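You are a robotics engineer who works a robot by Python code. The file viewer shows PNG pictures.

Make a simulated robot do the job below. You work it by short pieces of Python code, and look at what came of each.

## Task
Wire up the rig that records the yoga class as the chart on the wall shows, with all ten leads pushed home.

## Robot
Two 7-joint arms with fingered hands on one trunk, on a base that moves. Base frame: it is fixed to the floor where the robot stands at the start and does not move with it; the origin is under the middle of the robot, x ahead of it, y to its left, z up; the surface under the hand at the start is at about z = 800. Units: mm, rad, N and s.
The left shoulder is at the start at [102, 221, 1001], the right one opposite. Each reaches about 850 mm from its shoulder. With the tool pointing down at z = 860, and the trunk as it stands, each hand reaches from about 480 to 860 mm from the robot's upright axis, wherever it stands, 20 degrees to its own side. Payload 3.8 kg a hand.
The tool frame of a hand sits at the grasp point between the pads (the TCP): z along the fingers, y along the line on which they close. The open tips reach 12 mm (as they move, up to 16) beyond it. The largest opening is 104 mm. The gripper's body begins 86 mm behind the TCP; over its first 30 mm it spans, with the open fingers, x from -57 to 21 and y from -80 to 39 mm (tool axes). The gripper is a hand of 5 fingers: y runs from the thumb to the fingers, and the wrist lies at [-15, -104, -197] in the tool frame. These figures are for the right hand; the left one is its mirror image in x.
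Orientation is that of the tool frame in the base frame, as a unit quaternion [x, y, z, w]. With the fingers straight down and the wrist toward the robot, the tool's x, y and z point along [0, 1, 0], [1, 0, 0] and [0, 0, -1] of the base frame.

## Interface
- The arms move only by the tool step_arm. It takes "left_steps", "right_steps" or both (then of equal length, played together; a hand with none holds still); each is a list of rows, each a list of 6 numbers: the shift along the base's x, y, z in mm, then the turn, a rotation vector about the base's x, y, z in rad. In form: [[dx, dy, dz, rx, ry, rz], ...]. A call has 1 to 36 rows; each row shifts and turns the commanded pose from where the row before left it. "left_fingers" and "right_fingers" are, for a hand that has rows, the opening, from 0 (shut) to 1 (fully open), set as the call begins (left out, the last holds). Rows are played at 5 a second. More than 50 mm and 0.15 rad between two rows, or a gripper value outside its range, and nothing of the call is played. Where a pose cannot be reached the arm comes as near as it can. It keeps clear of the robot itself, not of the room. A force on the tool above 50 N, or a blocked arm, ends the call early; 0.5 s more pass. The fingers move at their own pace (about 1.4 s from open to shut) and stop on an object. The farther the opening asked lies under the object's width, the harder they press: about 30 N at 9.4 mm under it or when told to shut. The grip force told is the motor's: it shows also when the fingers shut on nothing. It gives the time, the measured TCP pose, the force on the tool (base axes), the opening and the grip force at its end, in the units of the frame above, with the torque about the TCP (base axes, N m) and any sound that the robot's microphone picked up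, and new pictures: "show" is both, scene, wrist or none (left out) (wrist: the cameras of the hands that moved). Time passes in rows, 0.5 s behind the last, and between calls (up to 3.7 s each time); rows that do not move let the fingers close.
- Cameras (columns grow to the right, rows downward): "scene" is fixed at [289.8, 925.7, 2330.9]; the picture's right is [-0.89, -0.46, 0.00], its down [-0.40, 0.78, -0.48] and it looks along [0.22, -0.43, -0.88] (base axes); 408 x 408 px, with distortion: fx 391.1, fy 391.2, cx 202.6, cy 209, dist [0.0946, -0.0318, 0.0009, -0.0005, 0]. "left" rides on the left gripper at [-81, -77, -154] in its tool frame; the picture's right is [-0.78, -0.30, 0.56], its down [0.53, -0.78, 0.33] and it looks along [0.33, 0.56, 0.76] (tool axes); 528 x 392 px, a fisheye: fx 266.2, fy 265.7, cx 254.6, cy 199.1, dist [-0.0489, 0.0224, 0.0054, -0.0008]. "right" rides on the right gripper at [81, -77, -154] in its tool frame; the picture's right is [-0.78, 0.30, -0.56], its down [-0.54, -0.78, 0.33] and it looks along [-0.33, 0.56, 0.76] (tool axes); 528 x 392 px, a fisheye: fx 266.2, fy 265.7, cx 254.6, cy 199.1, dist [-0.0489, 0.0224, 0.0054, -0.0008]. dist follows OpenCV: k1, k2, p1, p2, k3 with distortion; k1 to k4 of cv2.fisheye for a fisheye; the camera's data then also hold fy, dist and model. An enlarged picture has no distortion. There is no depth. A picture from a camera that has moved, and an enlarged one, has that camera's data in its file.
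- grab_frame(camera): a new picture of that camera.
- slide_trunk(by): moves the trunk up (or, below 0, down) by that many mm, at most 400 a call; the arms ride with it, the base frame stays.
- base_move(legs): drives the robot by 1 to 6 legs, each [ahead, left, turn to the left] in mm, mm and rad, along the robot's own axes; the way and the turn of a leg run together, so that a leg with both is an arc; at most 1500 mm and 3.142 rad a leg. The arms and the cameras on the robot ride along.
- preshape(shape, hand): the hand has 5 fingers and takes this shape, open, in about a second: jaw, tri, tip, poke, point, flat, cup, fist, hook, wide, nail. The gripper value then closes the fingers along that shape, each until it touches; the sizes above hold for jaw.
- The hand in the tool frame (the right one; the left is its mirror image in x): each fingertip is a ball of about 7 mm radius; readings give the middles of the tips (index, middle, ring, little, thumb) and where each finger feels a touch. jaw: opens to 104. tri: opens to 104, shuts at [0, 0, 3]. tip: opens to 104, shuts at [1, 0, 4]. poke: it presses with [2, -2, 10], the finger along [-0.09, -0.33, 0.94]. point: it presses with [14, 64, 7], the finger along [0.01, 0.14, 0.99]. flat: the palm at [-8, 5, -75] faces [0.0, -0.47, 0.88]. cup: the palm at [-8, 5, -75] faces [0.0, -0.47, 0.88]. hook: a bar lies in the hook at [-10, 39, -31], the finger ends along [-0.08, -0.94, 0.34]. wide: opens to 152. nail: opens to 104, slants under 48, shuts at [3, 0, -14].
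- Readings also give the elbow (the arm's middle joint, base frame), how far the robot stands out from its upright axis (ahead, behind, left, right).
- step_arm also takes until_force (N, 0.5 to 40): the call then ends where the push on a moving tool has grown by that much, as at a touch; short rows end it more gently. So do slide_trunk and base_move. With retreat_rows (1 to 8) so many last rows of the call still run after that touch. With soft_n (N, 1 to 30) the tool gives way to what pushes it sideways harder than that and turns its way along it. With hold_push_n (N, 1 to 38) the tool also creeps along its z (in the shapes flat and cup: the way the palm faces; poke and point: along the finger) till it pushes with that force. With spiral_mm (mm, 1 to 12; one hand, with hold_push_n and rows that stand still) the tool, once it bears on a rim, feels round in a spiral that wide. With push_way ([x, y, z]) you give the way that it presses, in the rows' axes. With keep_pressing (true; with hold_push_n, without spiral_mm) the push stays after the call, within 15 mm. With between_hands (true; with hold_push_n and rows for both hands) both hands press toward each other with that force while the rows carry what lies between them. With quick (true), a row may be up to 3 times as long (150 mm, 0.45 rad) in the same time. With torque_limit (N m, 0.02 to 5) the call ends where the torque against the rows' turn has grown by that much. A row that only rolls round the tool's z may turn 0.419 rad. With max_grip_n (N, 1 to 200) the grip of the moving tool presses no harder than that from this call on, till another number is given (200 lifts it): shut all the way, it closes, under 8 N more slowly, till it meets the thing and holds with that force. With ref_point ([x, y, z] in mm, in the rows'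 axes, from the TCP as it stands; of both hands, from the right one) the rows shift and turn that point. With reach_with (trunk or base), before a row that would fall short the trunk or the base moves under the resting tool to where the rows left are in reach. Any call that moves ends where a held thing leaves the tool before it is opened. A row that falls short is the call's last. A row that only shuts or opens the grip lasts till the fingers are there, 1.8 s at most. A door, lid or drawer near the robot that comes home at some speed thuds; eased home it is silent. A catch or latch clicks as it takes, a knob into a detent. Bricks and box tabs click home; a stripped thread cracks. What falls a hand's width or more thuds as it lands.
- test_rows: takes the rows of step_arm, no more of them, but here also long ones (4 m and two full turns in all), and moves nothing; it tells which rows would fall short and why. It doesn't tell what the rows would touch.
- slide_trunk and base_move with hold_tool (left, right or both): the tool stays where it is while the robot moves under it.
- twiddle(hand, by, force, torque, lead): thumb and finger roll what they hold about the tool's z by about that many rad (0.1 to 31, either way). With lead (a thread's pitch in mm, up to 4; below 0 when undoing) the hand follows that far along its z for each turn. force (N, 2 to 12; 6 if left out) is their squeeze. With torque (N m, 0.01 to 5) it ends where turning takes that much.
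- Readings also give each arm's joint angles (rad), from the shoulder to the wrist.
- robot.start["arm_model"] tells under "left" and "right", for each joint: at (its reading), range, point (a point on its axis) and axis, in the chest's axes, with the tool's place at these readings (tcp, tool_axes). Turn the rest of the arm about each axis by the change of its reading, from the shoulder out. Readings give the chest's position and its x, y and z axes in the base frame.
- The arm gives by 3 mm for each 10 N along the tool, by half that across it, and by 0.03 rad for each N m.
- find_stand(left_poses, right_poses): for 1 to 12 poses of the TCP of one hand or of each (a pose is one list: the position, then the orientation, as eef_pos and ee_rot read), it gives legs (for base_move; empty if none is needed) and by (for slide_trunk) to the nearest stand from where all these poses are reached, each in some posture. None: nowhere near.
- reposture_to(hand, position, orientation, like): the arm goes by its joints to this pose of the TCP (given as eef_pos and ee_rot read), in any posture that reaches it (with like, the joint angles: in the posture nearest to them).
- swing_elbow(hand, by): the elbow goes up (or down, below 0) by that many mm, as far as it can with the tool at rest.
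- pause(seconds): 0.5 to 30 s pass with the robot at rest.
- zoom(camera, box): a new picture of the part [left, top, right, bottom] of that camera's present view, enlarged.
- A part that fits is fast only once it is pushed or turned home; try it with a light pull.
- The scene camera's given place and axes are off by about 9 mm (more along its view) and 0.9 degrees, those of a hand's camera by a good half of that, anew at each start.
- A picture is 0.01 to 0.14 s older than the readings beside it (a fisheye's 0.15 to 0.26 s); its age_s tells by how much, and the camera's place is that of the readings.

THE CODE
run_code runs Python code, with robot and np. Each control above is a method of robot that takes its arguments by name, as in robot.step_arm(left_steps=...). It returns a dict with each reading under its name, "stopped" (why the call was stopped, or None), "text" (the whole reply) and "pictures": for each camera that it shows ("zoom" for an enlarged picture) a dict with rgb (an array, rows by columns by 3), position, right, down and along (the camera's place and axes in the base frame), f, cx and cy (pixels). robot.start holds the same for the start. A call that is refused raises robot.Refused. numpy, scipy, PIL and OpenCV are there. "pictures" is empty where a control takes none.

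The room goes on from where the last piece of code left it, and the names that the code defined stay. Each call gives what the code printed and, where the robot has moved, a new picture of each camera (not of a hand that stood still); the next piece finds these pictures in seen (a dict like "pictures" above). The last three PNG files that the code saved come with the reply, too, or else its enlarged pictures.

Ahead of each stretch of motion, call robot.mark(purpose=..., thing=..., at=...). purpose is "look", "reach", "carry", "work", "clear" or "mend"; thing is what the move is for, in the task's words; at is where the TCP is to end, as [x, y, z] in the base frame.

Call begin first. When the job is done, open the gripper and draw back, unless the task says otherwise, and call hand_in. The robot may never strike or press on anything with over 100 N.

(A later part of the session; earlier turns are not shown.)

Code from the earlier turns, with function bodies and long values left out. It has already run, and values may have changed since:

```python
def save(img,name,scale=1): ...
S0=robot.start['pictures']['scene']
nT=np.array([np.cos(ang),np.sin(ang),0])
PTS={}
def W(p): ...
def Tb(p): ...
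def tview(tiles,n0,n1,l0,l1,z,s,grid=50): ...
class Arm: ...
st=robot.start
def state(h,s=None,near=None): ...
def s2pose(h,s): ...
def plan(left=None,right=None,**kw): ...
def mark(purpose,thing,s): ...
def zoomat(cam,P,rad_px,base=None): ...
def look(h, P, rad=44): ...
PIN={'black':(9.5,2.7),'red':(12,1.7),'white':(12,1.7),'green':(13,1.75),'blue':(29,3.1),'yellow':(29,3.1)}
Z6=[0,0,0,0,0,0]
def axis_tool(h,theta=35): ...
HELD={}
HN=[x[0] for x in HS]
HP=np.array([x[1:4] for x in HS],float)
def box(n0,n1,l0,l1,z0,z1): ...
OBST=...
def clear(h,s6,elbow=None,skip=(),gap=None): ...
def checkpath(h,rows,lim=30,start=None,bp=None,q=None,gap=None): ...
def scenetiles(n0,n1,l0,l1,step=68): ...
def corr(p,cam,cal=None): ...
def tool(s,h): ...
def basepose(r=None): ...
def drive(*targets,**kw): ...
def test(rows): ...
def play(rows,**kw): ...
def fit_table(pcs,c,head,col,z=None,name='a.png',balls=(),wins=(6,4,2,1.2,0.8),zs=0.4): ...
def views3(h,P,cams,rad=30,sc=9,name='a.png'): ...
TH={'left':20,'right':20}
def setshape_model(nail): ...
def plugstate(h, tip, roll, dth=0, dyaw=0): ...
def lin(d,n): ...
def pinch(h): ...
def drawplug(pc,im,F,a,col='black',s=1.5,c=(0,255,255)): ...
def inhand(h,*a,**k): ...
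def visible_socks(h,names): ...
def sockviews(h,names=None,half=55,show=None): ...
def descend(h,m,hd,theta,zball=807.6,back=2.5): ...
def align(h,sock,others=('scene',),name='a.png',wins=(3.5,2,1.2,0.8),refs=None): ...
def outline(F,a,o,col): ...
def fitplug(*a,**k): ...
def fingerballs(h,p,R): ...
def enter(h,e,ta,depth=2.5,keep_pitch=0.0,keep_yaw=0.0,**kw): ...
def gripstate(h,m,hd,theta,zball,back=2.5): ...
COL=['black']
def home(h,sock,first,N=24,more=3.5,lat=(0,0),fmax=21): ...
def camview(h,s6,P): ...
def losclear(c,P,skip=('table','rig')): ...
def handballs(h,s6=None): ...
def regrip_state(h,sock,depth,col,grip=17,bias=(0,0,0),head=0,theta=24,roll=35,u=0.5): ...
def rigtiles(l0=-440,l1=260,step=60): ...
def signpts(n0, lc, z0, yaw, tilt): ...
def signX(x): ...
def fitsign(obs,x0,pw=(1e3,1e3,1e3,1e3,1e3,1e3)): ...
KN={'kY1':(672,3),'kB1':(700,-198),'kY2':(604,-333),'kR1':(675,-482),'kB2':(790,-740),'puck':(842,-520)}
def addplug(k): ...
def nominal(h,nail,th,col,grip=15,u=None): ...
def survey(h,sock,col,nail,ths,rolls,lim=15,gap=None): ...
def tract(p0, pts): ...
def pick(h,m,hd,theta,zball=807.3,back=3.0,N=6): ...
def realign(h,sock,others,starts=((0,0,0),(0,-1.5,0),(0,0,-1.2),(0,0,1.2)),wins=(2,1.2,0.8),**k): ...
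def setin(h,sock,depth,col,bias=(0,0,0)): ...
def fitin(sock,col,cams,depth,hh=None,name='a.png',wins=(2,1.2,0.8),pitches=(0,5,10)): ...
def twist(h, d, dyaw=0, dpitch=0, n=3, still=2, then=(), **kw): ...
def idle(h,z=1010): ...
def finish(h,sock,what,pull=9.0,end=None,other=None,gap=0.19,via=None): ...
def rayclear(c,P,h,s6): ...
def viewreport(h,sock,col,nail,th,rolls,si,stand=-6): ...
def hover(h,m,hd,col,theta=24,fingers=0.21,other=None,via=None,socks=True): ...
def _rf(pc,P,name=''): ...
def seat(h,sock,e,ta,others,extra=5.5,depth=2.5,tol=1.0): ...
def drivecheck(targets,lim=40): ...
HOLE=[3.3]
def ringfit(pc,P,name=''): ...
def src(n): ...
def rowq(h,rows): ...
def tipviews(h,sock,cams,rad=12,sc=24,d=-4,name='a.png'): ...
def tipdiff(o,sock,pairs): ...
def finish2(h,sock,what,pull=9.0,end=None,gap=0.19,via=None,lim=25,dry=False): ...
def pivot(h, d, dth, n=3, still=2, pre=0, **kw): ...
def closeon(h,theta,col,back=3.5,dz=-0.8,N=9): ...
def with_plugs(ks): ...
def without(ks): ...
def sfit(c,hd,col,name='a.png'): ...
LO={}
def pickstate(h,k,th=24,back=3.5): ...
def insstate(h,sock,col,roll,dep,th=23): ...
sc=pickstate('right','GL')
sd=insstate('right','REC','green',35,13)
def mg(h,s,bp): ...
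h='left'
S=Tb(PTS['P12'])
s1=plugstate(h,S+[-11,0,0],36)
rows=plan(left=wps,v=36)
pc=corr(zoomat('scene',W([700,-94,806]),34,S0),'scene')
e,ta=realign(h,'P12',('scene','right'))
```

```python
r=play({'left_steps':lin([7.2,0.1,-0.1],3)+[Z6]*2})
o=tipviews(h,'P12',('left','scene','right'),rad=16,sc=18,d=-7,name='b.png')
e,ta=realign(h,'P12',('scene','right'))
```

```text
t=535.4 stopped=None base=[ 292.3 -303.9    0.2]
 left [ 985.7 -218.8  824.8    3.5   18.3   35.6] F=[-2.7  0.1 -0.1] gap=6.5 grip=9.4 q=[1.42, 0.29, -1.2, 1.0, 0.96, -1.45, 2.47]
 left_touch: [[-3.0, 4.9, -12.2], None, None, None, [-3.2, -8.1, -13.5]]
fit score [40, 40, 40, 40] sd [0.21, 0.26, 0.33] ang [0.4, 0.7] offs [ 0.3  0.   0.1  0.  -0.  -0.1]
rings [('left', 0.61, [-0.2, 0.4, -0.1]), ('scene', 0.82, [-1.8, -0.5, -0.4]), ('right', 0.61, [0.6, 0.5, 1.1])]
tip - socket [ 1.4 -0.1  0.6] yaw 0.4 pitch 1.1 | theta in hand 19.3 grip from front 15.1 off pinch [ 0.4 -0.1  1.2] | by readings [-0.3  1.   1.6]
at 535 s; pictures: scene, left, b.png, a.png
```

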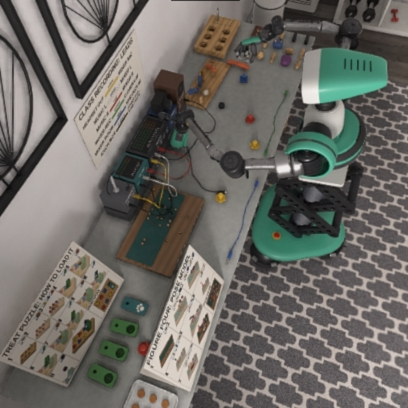

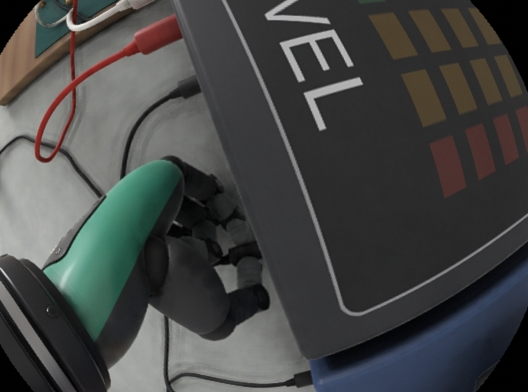

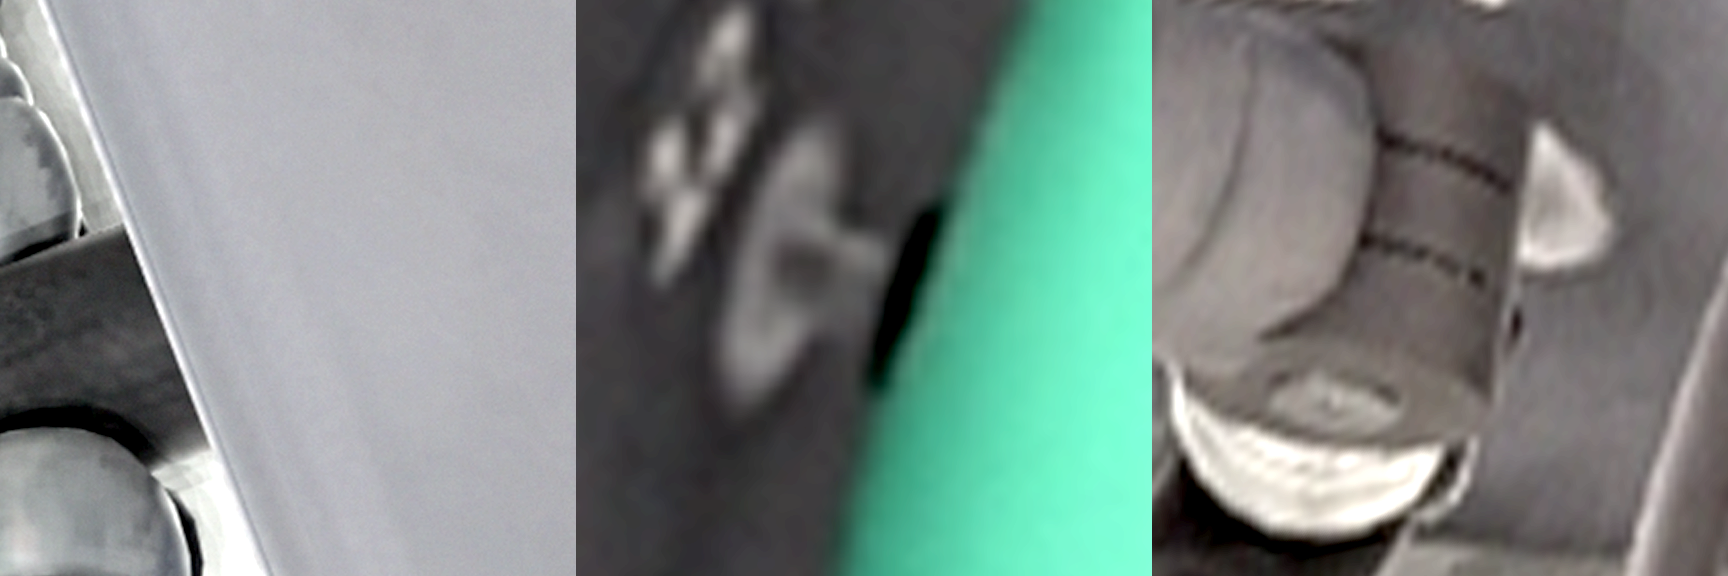

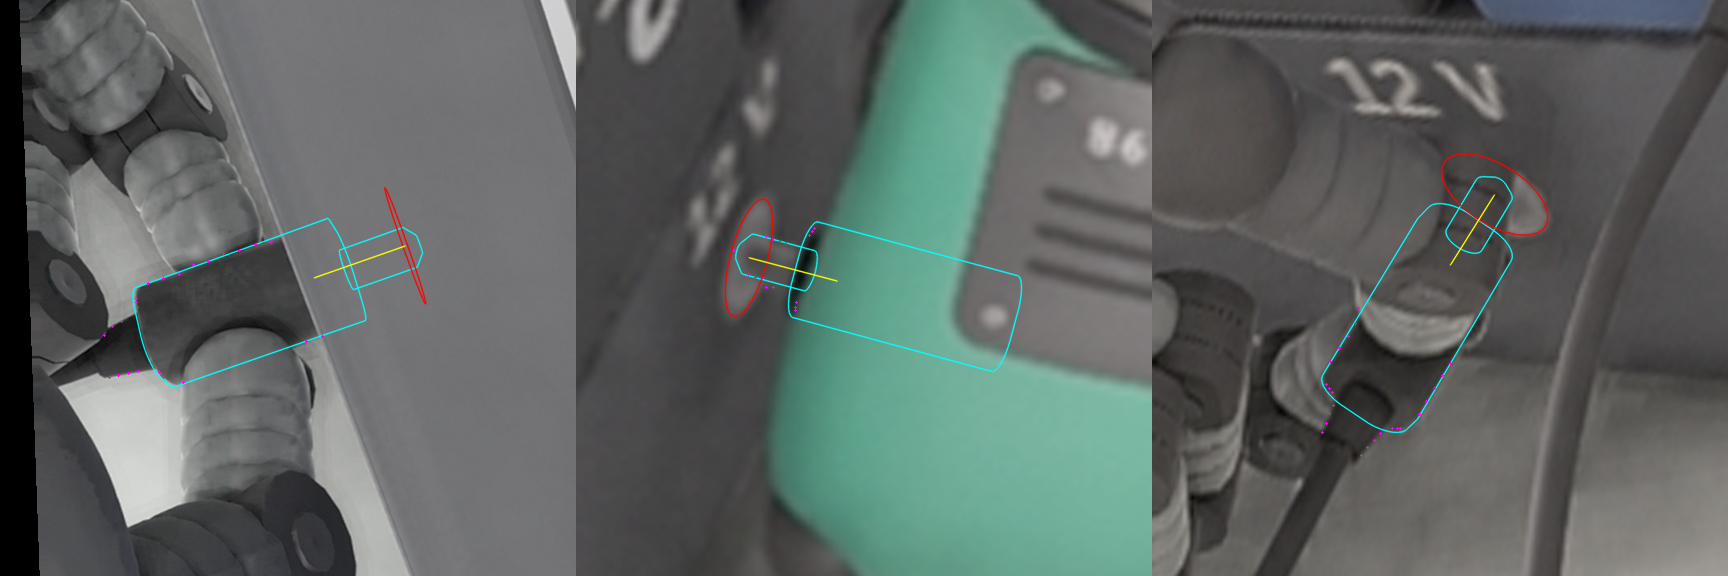

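```python
snap=home(h,'P12',12.6,N=24,lat=(-0.3,-0.5))
views3(h,PTS['P12']-10*nT,('left','scene','right'))
```

```text
t=536.9 stopped=None base=[ 292.2 -303.9    0.2]
 left [ 996.  -220.2  824.8    3.5   18.3   35.6] F=[-14.2   1.2   1. ] gap=6.1 grip=23.6 q=[1.44, 0.24, -1.2, 0.9, 0.96, -1.43, 2.43]
 left_touch: [[-4.1, 4.3, -11.7], None, None, None, [-3.9, -7.4, -13.4]]
 heard: snap
pinch-S [-15.6   0.7   2.2] snap True
at 537 s; pictures: scene, left, a.png
```

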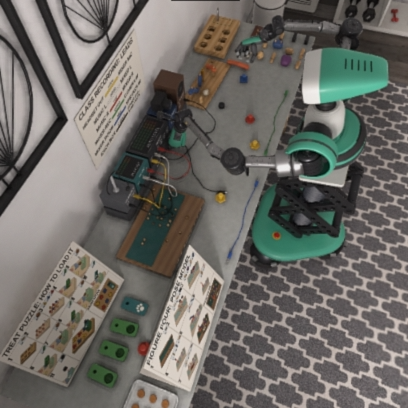

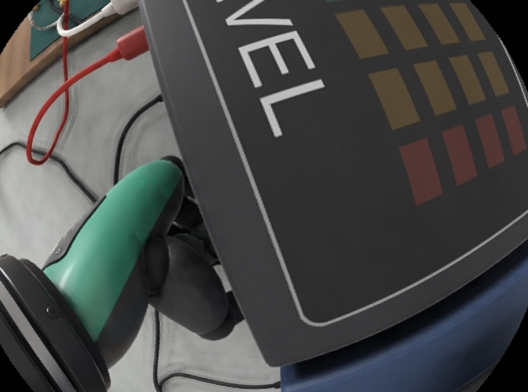

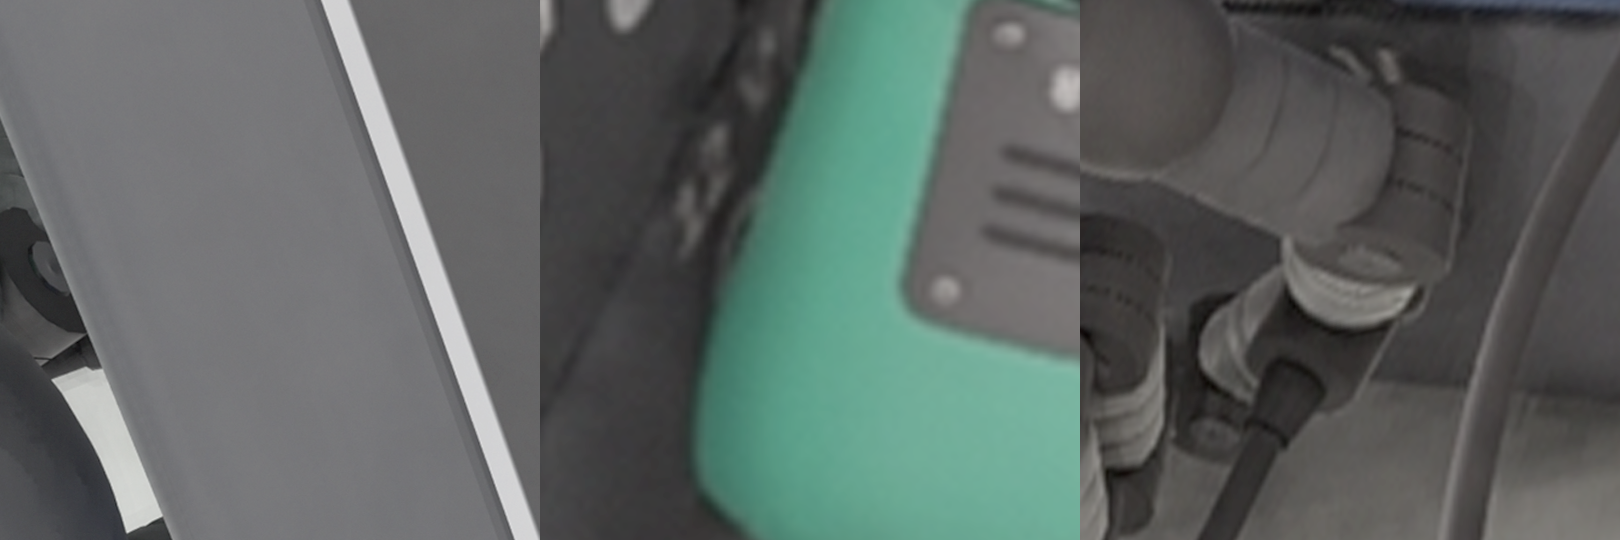

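```python
x=finish2('left','P12','black plug in the rail 12 V',pull=8.0,gap=0.19,end=[785,-70,1015,-76,24,0],lim=25)
print(x is None)
views3('left',PTS['P12']-10*nT,('scene','right','left'),name='b.png')
for bn in (200,250,290):
    print(bn,[(bl,mg('right',sc,(bn,bl))) for bl in (-400,-450,-500,-550)])
print([(bl,mg('right',np.array([860,-470,970,55,20,0.]),(290,bl))) for bl in (-400,-450,-500,-550)])
print([(bl,mg('right',sd,(290,bl))) for bl in (0,-40,-80,-120,-150)])
```

```text
t=538.2 stopped=None base=[ 292.4 -303.9    0.2]
 left [ 992.5 -219.9  824.1    3.3   18.3   35.7] F=[ 2.3 -0.4  0.7] gap=5.4 grip=24.5 q=[1.43, 0.26, -1.2, 0.94, 0.95, -1.44, 2.44]
 left_touch: [[-2.6, 5.4, -12.2], None, None, None, [-5.1, -8.4, -13.5]]
left rows 15 joint margin 0.28 {'table': (11.9, 'iDIP', 1), 'rig': (9.2, 'tIP', 1), 'cam': (15.2, 'tIP', 1)}
test [15] ['every row is in reach']
t=542.5 stopped=None base=[ 292.3 -303.9    0.2]
 left [ 784.7  -69.4 1016.   -75.8   23.8    0. ] F=[ 0.5 -0.1  0.8] gap=20.9 grip=0.1 q=[1.44, 1.45, -1.0, 2.24, 1.3, -1.16, 1.23]
True
200 [(-400, 0.25), (-450, 0.39), (-500, 0.52), (-550, 0.35)]
250 [(-400, 0.16), (-450, 0.3), (-500, 0.45), (-550, 0.32)]
290 [(-400, 0.1), (-450, 0.25), (-500, 0.41), (-550, 0.3)]
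[(-400, 0.6), (-450, 0.65), (-500, 0.63), (-550, 0.54)]
[(0, 0.53), (-40, 0.51), (-80, 0.48), (-120, 0.46), (-150, 0.37)]
at 543 s; pictures: scene, left, b.png
```

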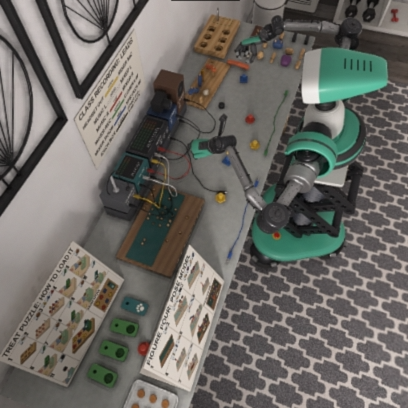

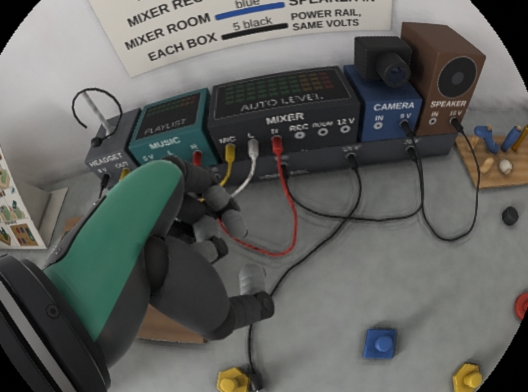

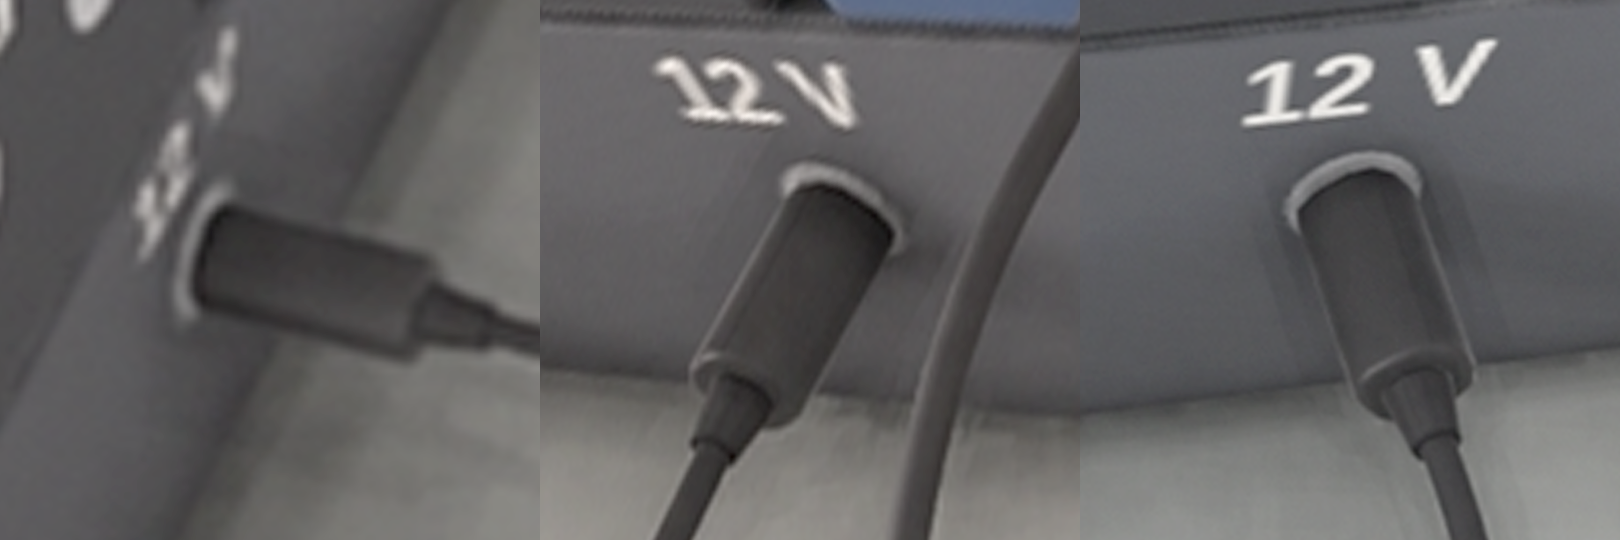

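```python
h='right'
OBST['kY2']=box(578,626,-350,-307,790,811); OBST['kY2h']=box(591,613,-339,-317,790,848); KN['kY2']=(602,-328)
print(drivecheck([(235,-480)]))
mark('reach','green lead, first plug',sc)
r=drive((235,-480))
mgl,hdgl=LO['GL']
s=gripstate(h,mgl+[-9,0,0],hdgl,24,838); setshape_model(True)
via=[[665,-520,950,85,24,0],s+[15,-15,55,0,0,0]]
rows=plan(right=via+[s]); checkpath(h,rows['right_steps'],gap=33,lim=45); print(test(rows))
```

```text
drive clearances {}
128.8
t=544.7 stopped=None base=[ 236.8 -478.    -0.1]
 left [ 726.6 -245.6 1016.4  -75.6   23.6    0.1] F=[ 1.  -0.   0.5] gap=20.9 grip=0.1 q=[1.44, 1.45, -1.0, 2.24, 1.3, -1.16, 1.23]
 right [ 718.3 -804.6 1012.7   78.1   24.3   -0.3] F=[ 0.5 -0.5  0.3] gap=20.6 grip=0.1 q=[1.46, 1.68, -1.08, 2.13, 1.56, -0.98, 0.85]
right rows 17 joint margin 0.09 {'table': (31.1, 'tip', 17), 'kY2': (24.0, 'iDIP', 17), 'kY2h': (10.1, 'iPIP', 17)}
test [17] ['every row is in reach']
True
at 545 s; pictures: scene, right, left
```

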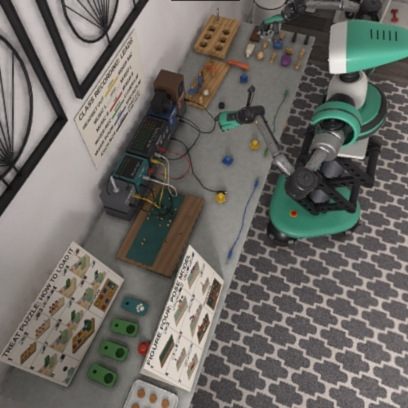

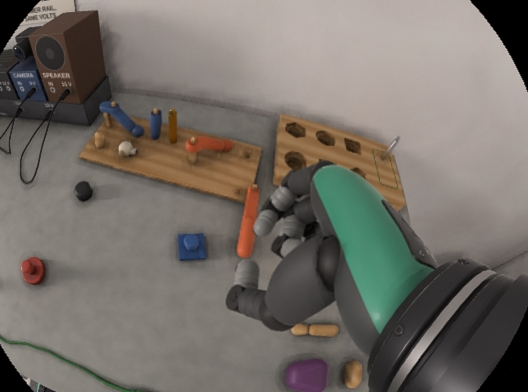

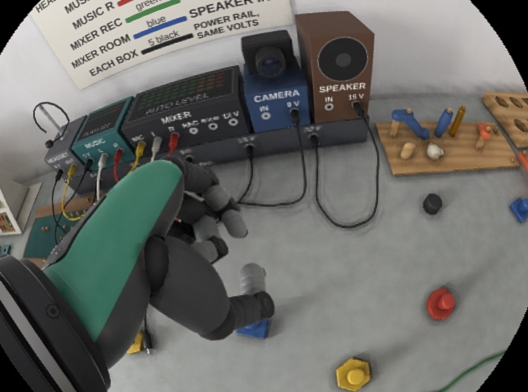

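```python
m2,hd2=hover(h,mgl+[-11,1,0],hdgl,'green',fingers=0.31,via=[[690,-560,975,83,24,0],[575,-350,905,91,24,0]],socks=False)
p,R=tool(st,h)
pc=corr(look(h,W(mgl),44),h); m2,hd2=fit_table([pc],mgl[:2],hdgl,'green',balls=fingerballs(h,p,R))
pk=corr(look('left',W([575,-322,808]),50),'left'); pr=corr(look(h,W([575,-322,808]),100),h)
save(np.hstack([tview([pk],490,640,-380,-270,808,4,grid=10),tview([pr],490,640,-380,-270,808,4,grid=10)]),'b.png')
print(st['right_fingertips'])
```

```text
right rows 17 joint margin 0.13 {'kY2h': (12.4, 'iPIP', 17)}
test [17] ['every row is in reach']
t=548.5 stopped=None base=[ 236.9 -477.8   -0.1]
 right [ 530.9 -299.6  829.4   93.4   23.6    0.2] F=[-0.2 -0.3  0.7] gap=32.2 grip=0.0 q=[1.33, 0.11, -1.72, 2.15, 0.37, -1.58, 2.1]
fit score [12] sd [0.26, 0.23, 0.48] ang [0.8, 1.1] offs [ 0. -0.]
plug centre [ 529.  -305.2  806.3] heading 92.5 pitch -0.1
fit score [44] sd [0.18, 0.1, 0.39] ang [0.4, 0.9] offs [ 0. -0.]
plug centre [ 543.3 -304.7  806.7] heading 92.9 pitch 1.3
[[2.1, 24.1, -13.2], [-8.3, -2.9, -46.6], [-24.9, -7.2, -54.6], [-35.4, -8.5, -62.8], [1.9, -24.4, -15.2]]
at 548 s; pictures: scene, right, left, a.png, b.png
```

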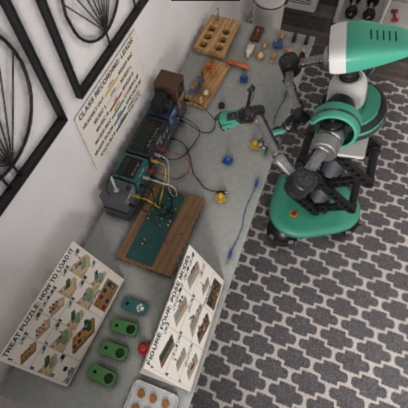

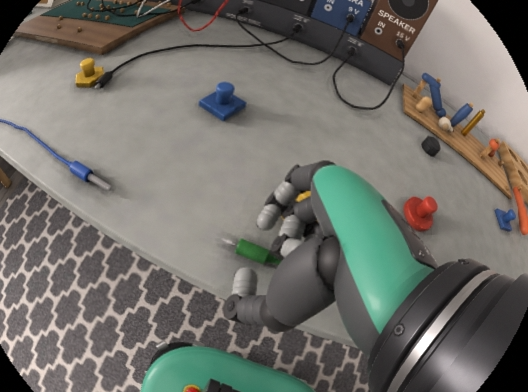

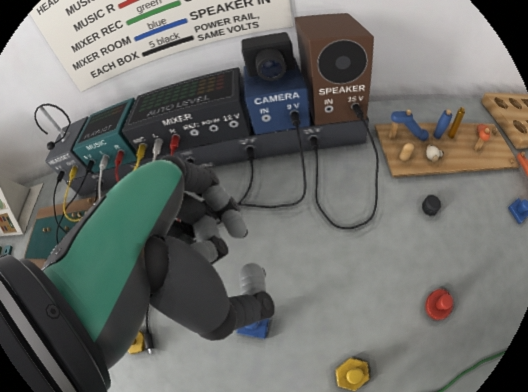

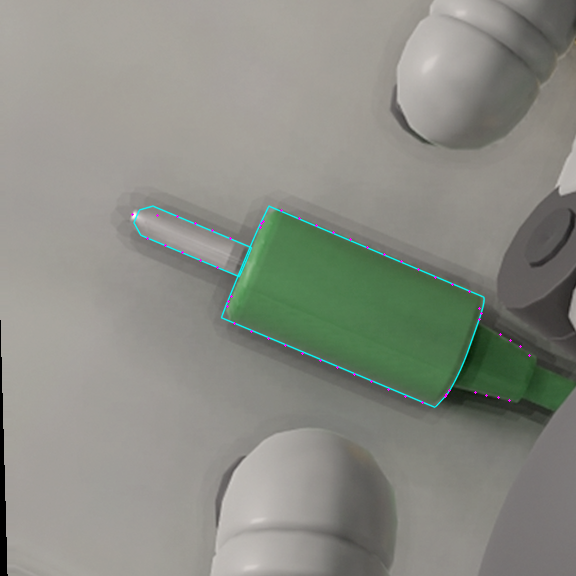

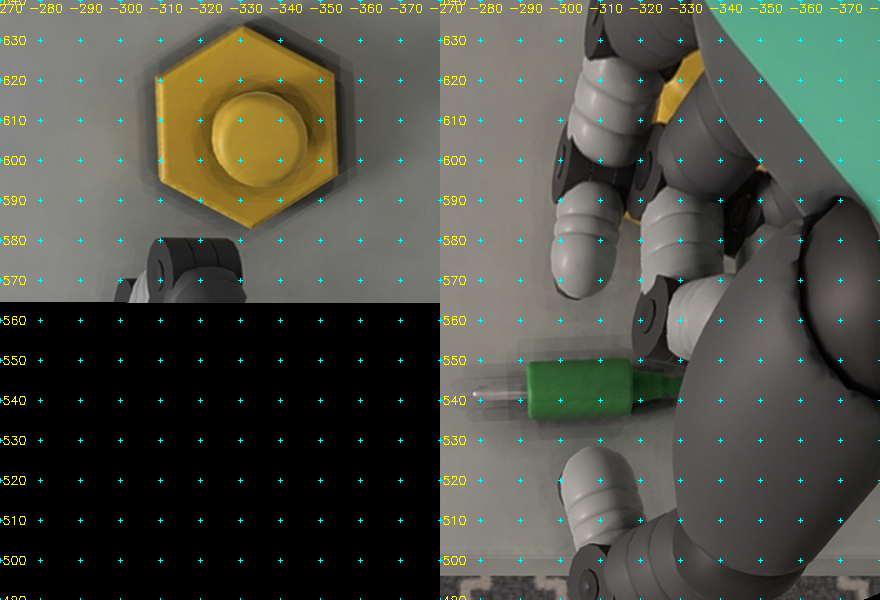

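```python
mo=m2+[-8,-0.4,0]
r=descend(h,mo,hd2,24,808.5,3.0)
print(r['right_touch'] if 'right_touch' in r else None)
pk=corr(look('left',W([585,-322,808]),50),'left'); pr=corr(look(h,W([560,-312,808]),100),h)
save(np.hstack([tview([pk],490,640,-380,-270,808,4,grid=10),tview([pr],490,640,-380,-270,808,4,grid=10)]),'b.png')
```

```text
t=550.0 stopped=None base=[ 236.9 -477.8   -0.1]
 right [ 537.7 -305.5  794.7   93.    24.5   -0.3] F=[-0.   0.4  2.2] gap=32.6 grip=0.1 q=[1.3, 0.14, -1.79, 2.11, 0.29, -1.5, 2.14]
 right_touch: [[-3.1, 19.5, -7.7], None, None, None, [-1.9, -25.9, -7.4]]
pinch [ 537.7 -309.5  808.5] want [ 535.3 -305.1  806.7]
[[-3.1, 19.5, -7.7], None, None, None, [-1.9, -25.9, -7.4]]
at 550 s; pictures: scene, right, b.png
```

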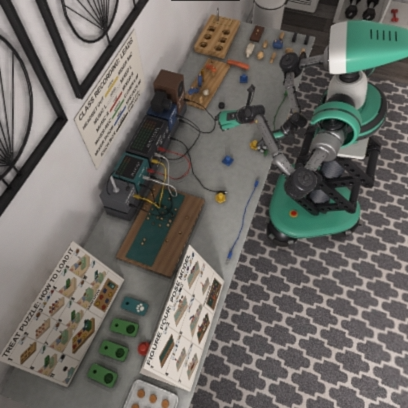

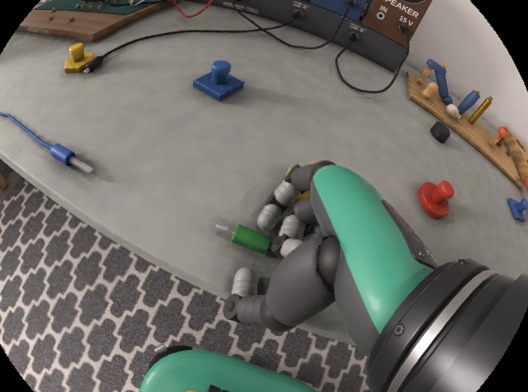

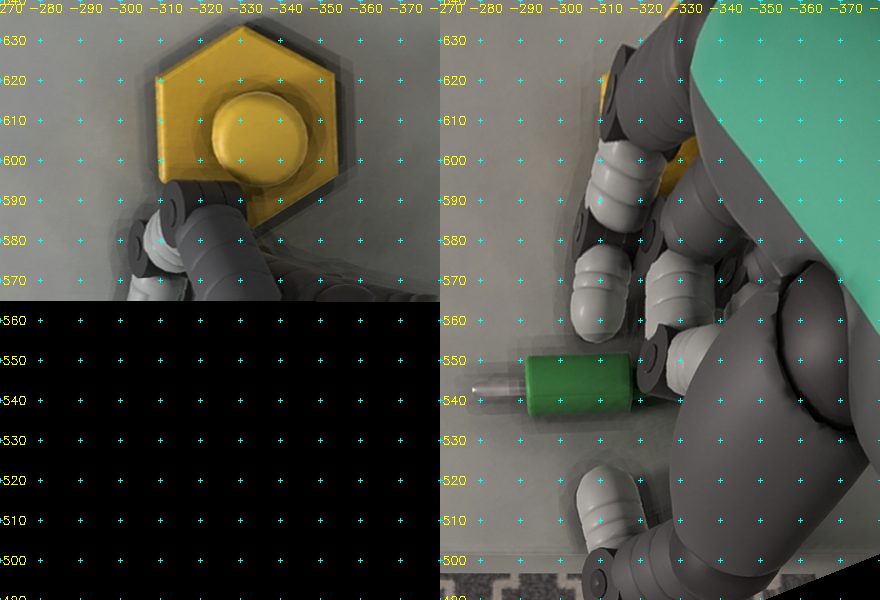

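```python
r=play({h+'_steps':lin([-0.8,1.3,-0.6],1)+[Z6]*3},right_fingers=0.0,max_grip_n=9)
if r[h+'_finger_force']<2.5: r=play({h+'_steps':[Z6]*2})
print(r[h+'_fingertips'][0],r[h+'_fingertips'][4],pinch(h)); TH[h]=24
ft=np.array(r[h+'_fingertips']); mid=(ft[0]+ft[4])/2; a=axis_tool(h,24); HELD[h]=dict(F=mid+[0,0,2]+16.5*a,a=a,col='green'); COL[0]='green'
_=inhand(h,'green',('scene',))
```

```text
t=551.3 stopped=None base=[ 236.9 -477.8   -0.1]
 right [ 538.6 -304.1  794.5   93.    24.5   -0.3] F=[-0.3 -0.5  2.9] gap=9.3 grip=5.8 q=[1.3, 0.14, -1.8, 2.1, 0.28, -1.5, 2.14]
 right_touch: [[-0.1, 7.6, -10.4], None, None, None, [1.6, -11.4, -12.0]]
[3.3, 8.6, -12.3] [2.2, -15.2, -15.2] [ 535.4 -307.4  808.1]
fit score [48, 48, 48, 48] sd [0.34, 0.09, 0.79] ang [0.5, 1.1] offs [ 0.  -0.   1.3  1. ]
t 551.3 front in tool [17.5 -3.8 -6.3] theta 33.0 yaw -1.0 grip from front 16.4 axis off pinch [ 1.  -0.2 -1.5] tip [ 532.9 -279.1  805.3] axis [-0.068, 0.986, -0.15]
at 551 s; pictures: scene, right, a.png
```

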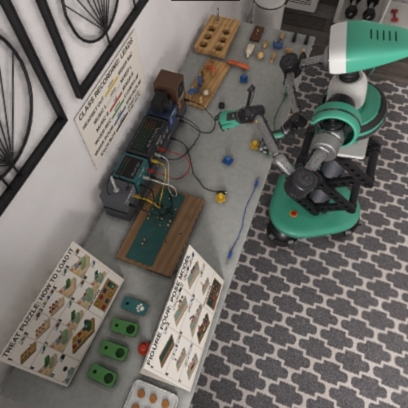

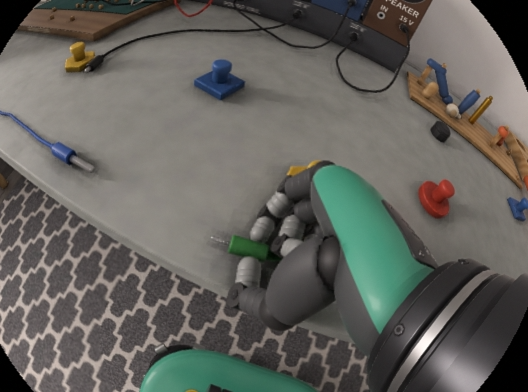

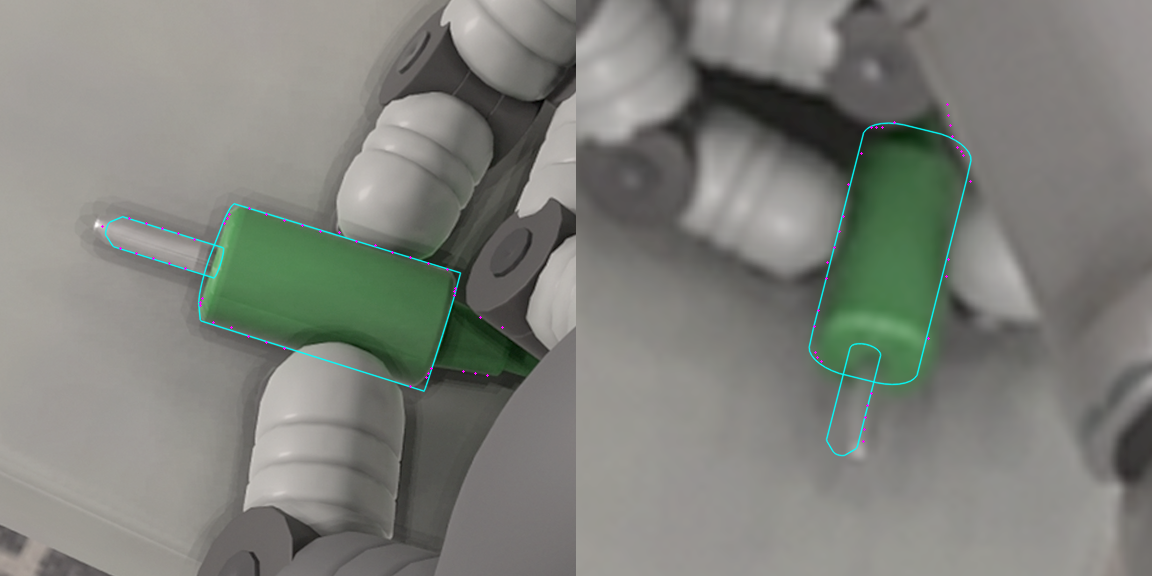

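```python
ft=np.array(st[h+'_fingertips']); mid=(ft[0]+ft[4])/2; a=axis_tool(h,22.5); HELD[h]=dict(F=mid+[0,0,2.5]+16.5*a,a=a,col='green')
for mid_ in ((830,-470,990,62),(850,-500,990,62),(850,-500,1010,62)):
    tr=tract((544,-716),[(535,-305,806,93),(560,-320,920,90),(690,-400,985,80),mid_,(mid_[0]+53,mid_[1]+390,mid_[2],mid_[3]),(925,-120,940,12),(990,-127,901,0)])
    print(tr[::max(1,len(tr)//8)].round().tolist(), {k:round(float(np.linalg.norm(tr-np.array(c),axis=1).min())) for k,c in KN.items() if k in('kR1','puck','kY2')})
```

```text
loose end -> [ 746. -413.] heading 237 slack 0 {'kR1': 37}
[[544.0, -716.0], [550.0, -705.0], [567.0, -693.0], [606.0, -655.0], [644.0, -608.0], [679.0, -554.0], [710.0, -496.0], [737.0, -434.0], [746.0, -413.0]] {'kY2': 167, 'kR1': 37, 'puck': 130}
loose end -> [ 763. -423.] heading 240 slack -0 {'kR1': 54}
[[544.0, -716.0], [562.0, -699.0], [624.0, -648.0], [683.0, -574.0], [733.0, -485.0], [754.0, -439.0], [756.0, -435.0], [759.0, -430.0], [762.0, -424.0]] {'kY2': 187, 'kR1': 54, 'puck': 113}
loose end -> [ 765. -425.] heading 240 slack 0 {'kR1': 57}
[[544.0, -716.0], [553.0, -704.0], [572.0, -692.0], [617.0, -658.0], [661.0, -609.0], [702.0, -551.0], [738.0, -484.0], [762.0, -431.0], [764.0, -426.0]] {'kY2': 190, 'kR1': 57, 'puck': 109}
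at 551 s; pictures: none, as the robot has not moved
```

```python
s0=state(h,near=90); setshape_model(True)
wps=[s0+[-2,0,26,0,0,0],[545,-312,880,92,24,0],[590,-340,945,88,23,0],[710,-430,980,78,21,0],[858,-520,992,60,20,0]]
tract((544,-716),[(535,-305,806,93)]+[(w[0],w[1],w[2]+14,w[3]) for w in wps]+[(911,-130,1006,60),(935,-125,940,12),(990,-127,901,0)])
rows=plan(right=wps,v=36); checkpath(h,rows['right_steps'],lim=30)
if test(rows):
    mark('carry','green lead to mixer REC',sd+[-24,0,0,0,0,0])
    r=play(rows)
    print(drivecheck([(288,-85)],lim=60))
tiles=scenetiles(490,1030,-850,-100)
im=tview(tiles,490,1030,-850,-100,803,1.6)
save(im,'a.png')
```

```text
loose end -> [ 771. -428.] heading 241 slack 0 {'kR1': 63}
right rows 16 joint margin 0.20 {'table': (13.5, 'ttip', 1), 'kY2': (9.0, 'rPIP', 1), 'kY2h': (4.2, 'iPIP', 1)}
test [16] ['every row is in reach']
t=555.6 stopped=None base=[ 236.9 -477.8   -0.1]
 right [ 856.5 -521.7  989.8   59.8   19.7   -0.1] F=[-0.2 -0.1 -0.6] gap=7.3 grip=4.3 q=[1.58, 0.48, -1.21, 1.67, 0.76, -1.58, 1.67]
 right_touch: [[2.7, 4.9, -13.5], None, None, None, [2.7, -8.3, -14.0]]
drive clearances {}
71.6
at 556 s; pictures: scene, right, a.png
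```

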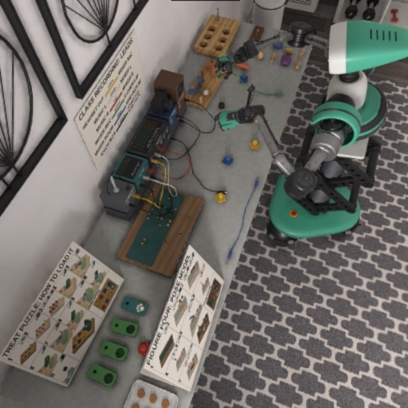

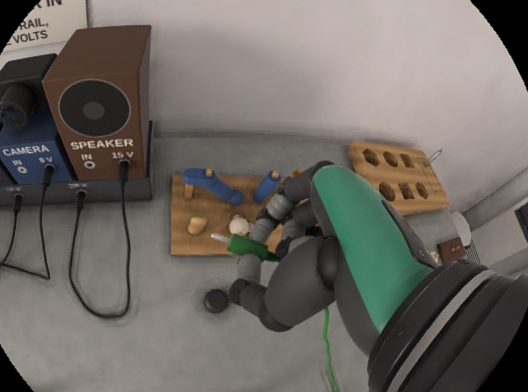

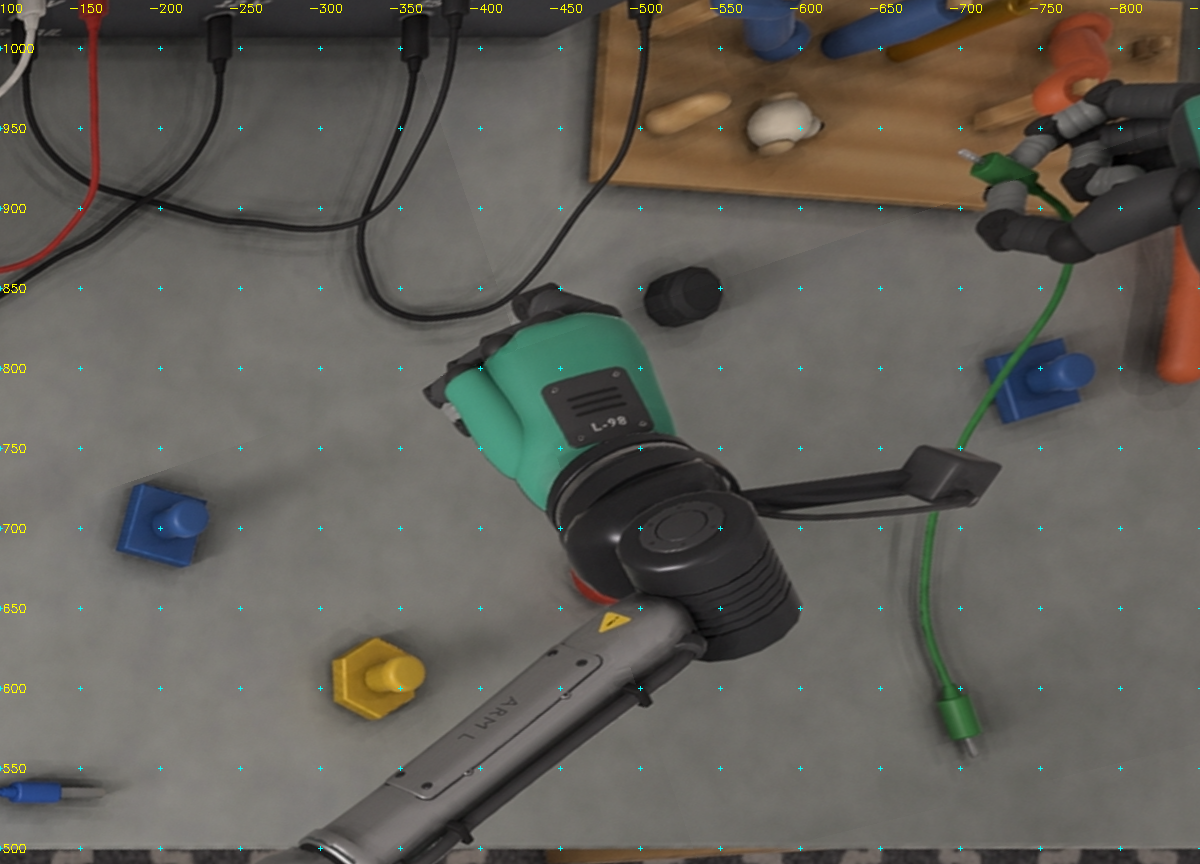

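```python
tr=tract((580,-699),[(857,-522,1004,60),(908,-129,1004,60)])
r=drive((288,-85))
tiles=scenetiles(490,1030,-700,100)
im=tview(tiles,490,1030,-700,100,803,1.6)
save(im,'a.png')
```

```text
loose end -> [ 761. -452.] heading 246 slack 0 {'kR1': 65}
t=558.8 stopped=None base=[283.4 -82.5  -0.2]
 left [ 778.9  148.8 1018.3  -75.6   23.8    0.2] F=[-0.2  0.8 -0.5] gap=20.9 grip=0.0 q=[1.45, 1.44, -1.0, 2.24, 1.31, -1.17, 1.23]
 right [ 907.  -128.8  990.3   59.8   19.4    0.3] F=[ 0.   0.2 -0.6] gap=7.3 grip=3.9 q=[1.58, 0.48, -1.2, 1.66, 0.77, -1.59, 1.66]
 right_touch: [[3.4, 5.2, -13.5], None, None, None, [3.4, -8.1, -14.2]]
at 560 s; pictures: scene, right, left, a.png
```

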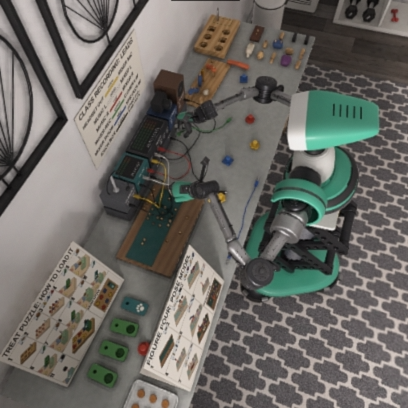

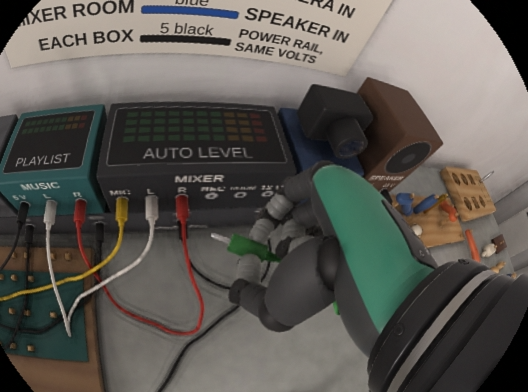

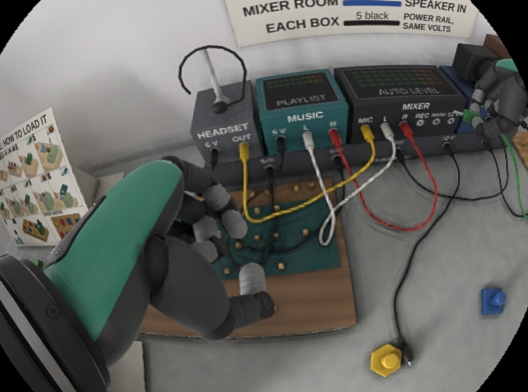

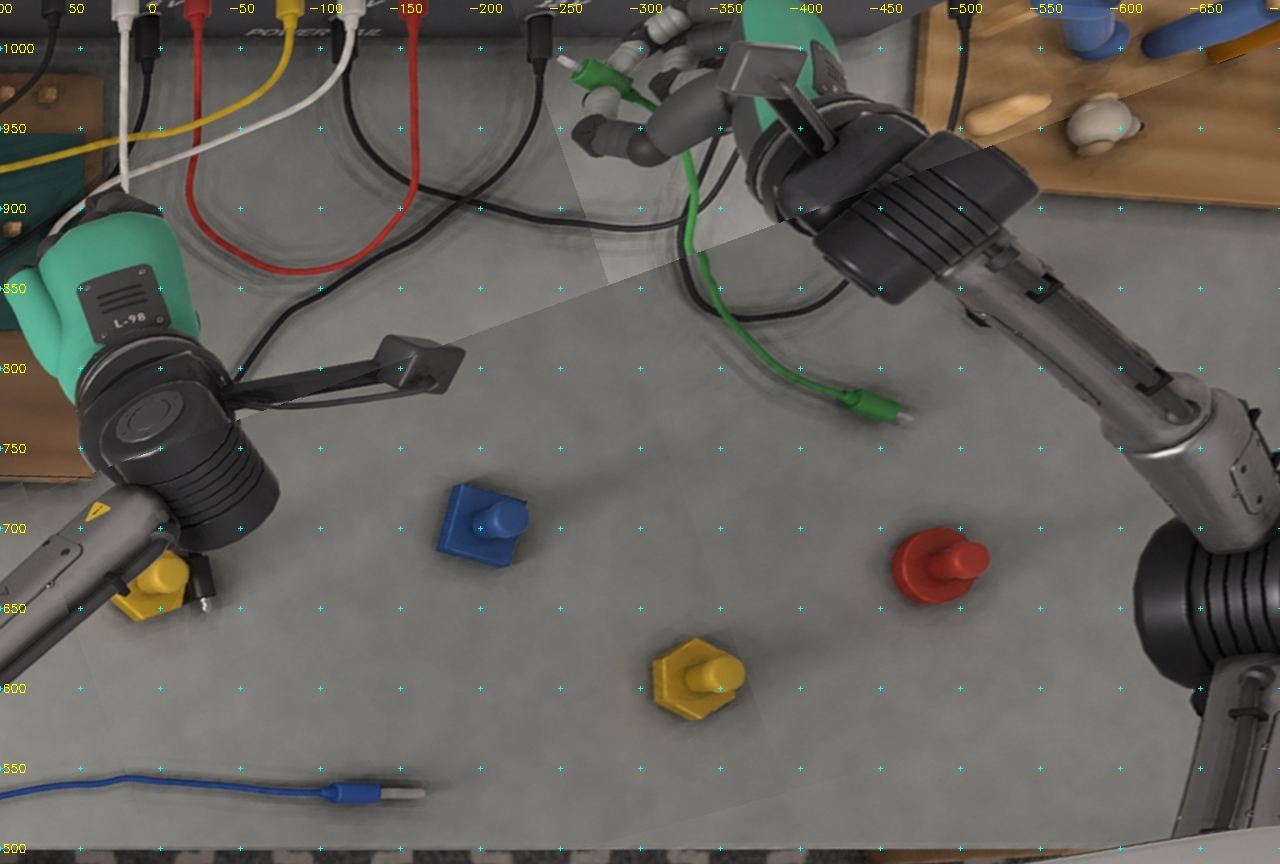

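```python
_=inhand(h,'green',('scene','left'))
print(HELD[h])
```

```text
fit score [84, 83, 83, 83] sd [0.21, 0.17, 0.56] ang [0.3, 0.5] offs [ 0.  -0.   0.3  1.2 -0.8  0.7]
t 558.8 front in tool [19.2 -3.1 -7.1] theta 20.7 yaw -1.8 grip from front 17.8 axis off pinch [-0.4  0.   1. ] tip [ 918.5 -103.5 1007.5] axis [0.474, 0.88, -0.021]
{'F': array([19.2, -3.1, -7.1]), 'a': array([ 0.9, -0. ,  0.4]), 'col': 'green'}
at 560 s; pictures: a.png
```

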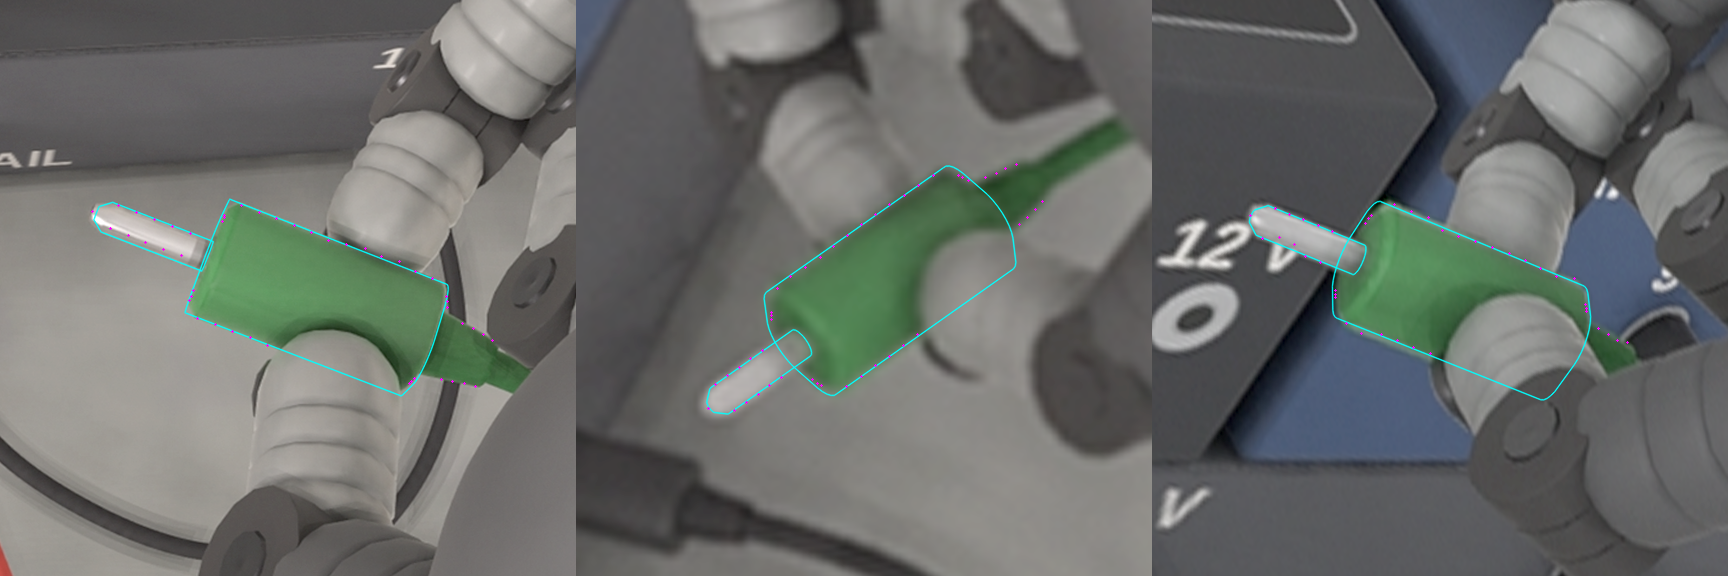

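```python
PIN['green']=(13.4,1.7); HOLE[0]=2.2
S=Tb(PTS['REC']); setshape_model(True)
s1=plugstate(h,S+[-11,0,-3.5],35,dth=1.0); print(s1)
wps=[[918,-128,962,25,20,20],[940,-122,912,3,21,33],s1]
rows=plan(right=wps,v=30); rows['right_steps']+=[Z6]*2
checkpath(h,rows['right_steps'],lim=25)
if test(rows):
    mark('carry','green lead to mixer REC',s1)
    r=play(rows)
    e,ta=align(h,'REC',('scene','left'))
```

```text
[ 969.2 -121.4  884.6   -2.3   20.5   35. ]
right rows 14 joint margin 0.24 {'pXR': (6.4, 'tIP', 12)}
test [14] ['every row is in reach']
t=563.2 stopped=None base=[283.4 -82.8  -0.2]
 right [ 969.6 -121.7  889.3   -2.2   20.7   34.6] F=[-0. -0. -0.] gap=7.3 grip=3.9 q=[1.41, 0.16, -1.01, 1.06, 0.77, -1.65, 2.51]
 right_touch: [[3.0, 4.8, -13.4], None, None, None, [2.4, -8.2, -14.3]]
fit score [58, 58, 58, 57] sd [0.12, 0.1, 0.24] ang [0.2, 0.4] offs [-0.  -0.   0.  -0.1 -0.1  0.2]
rings [('right', 0.77, [-0.8, -0.4, -0.2]), ('scene', 0.95, [-1.6, -0.4, -0.4]), ('left', 0.97, [-0.6, -1.3, 0.4])]
tip - socket [-11.1   1.6   0.3] yaw 3.2 pitch 3.3 | theta in hand 21.0 grip from front 16.6 off pinch [-1.2  0.8  3.3] | by readings [-11.2   2.2  -0.2]
at 563 s; pictures: scene, right, a.png
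```

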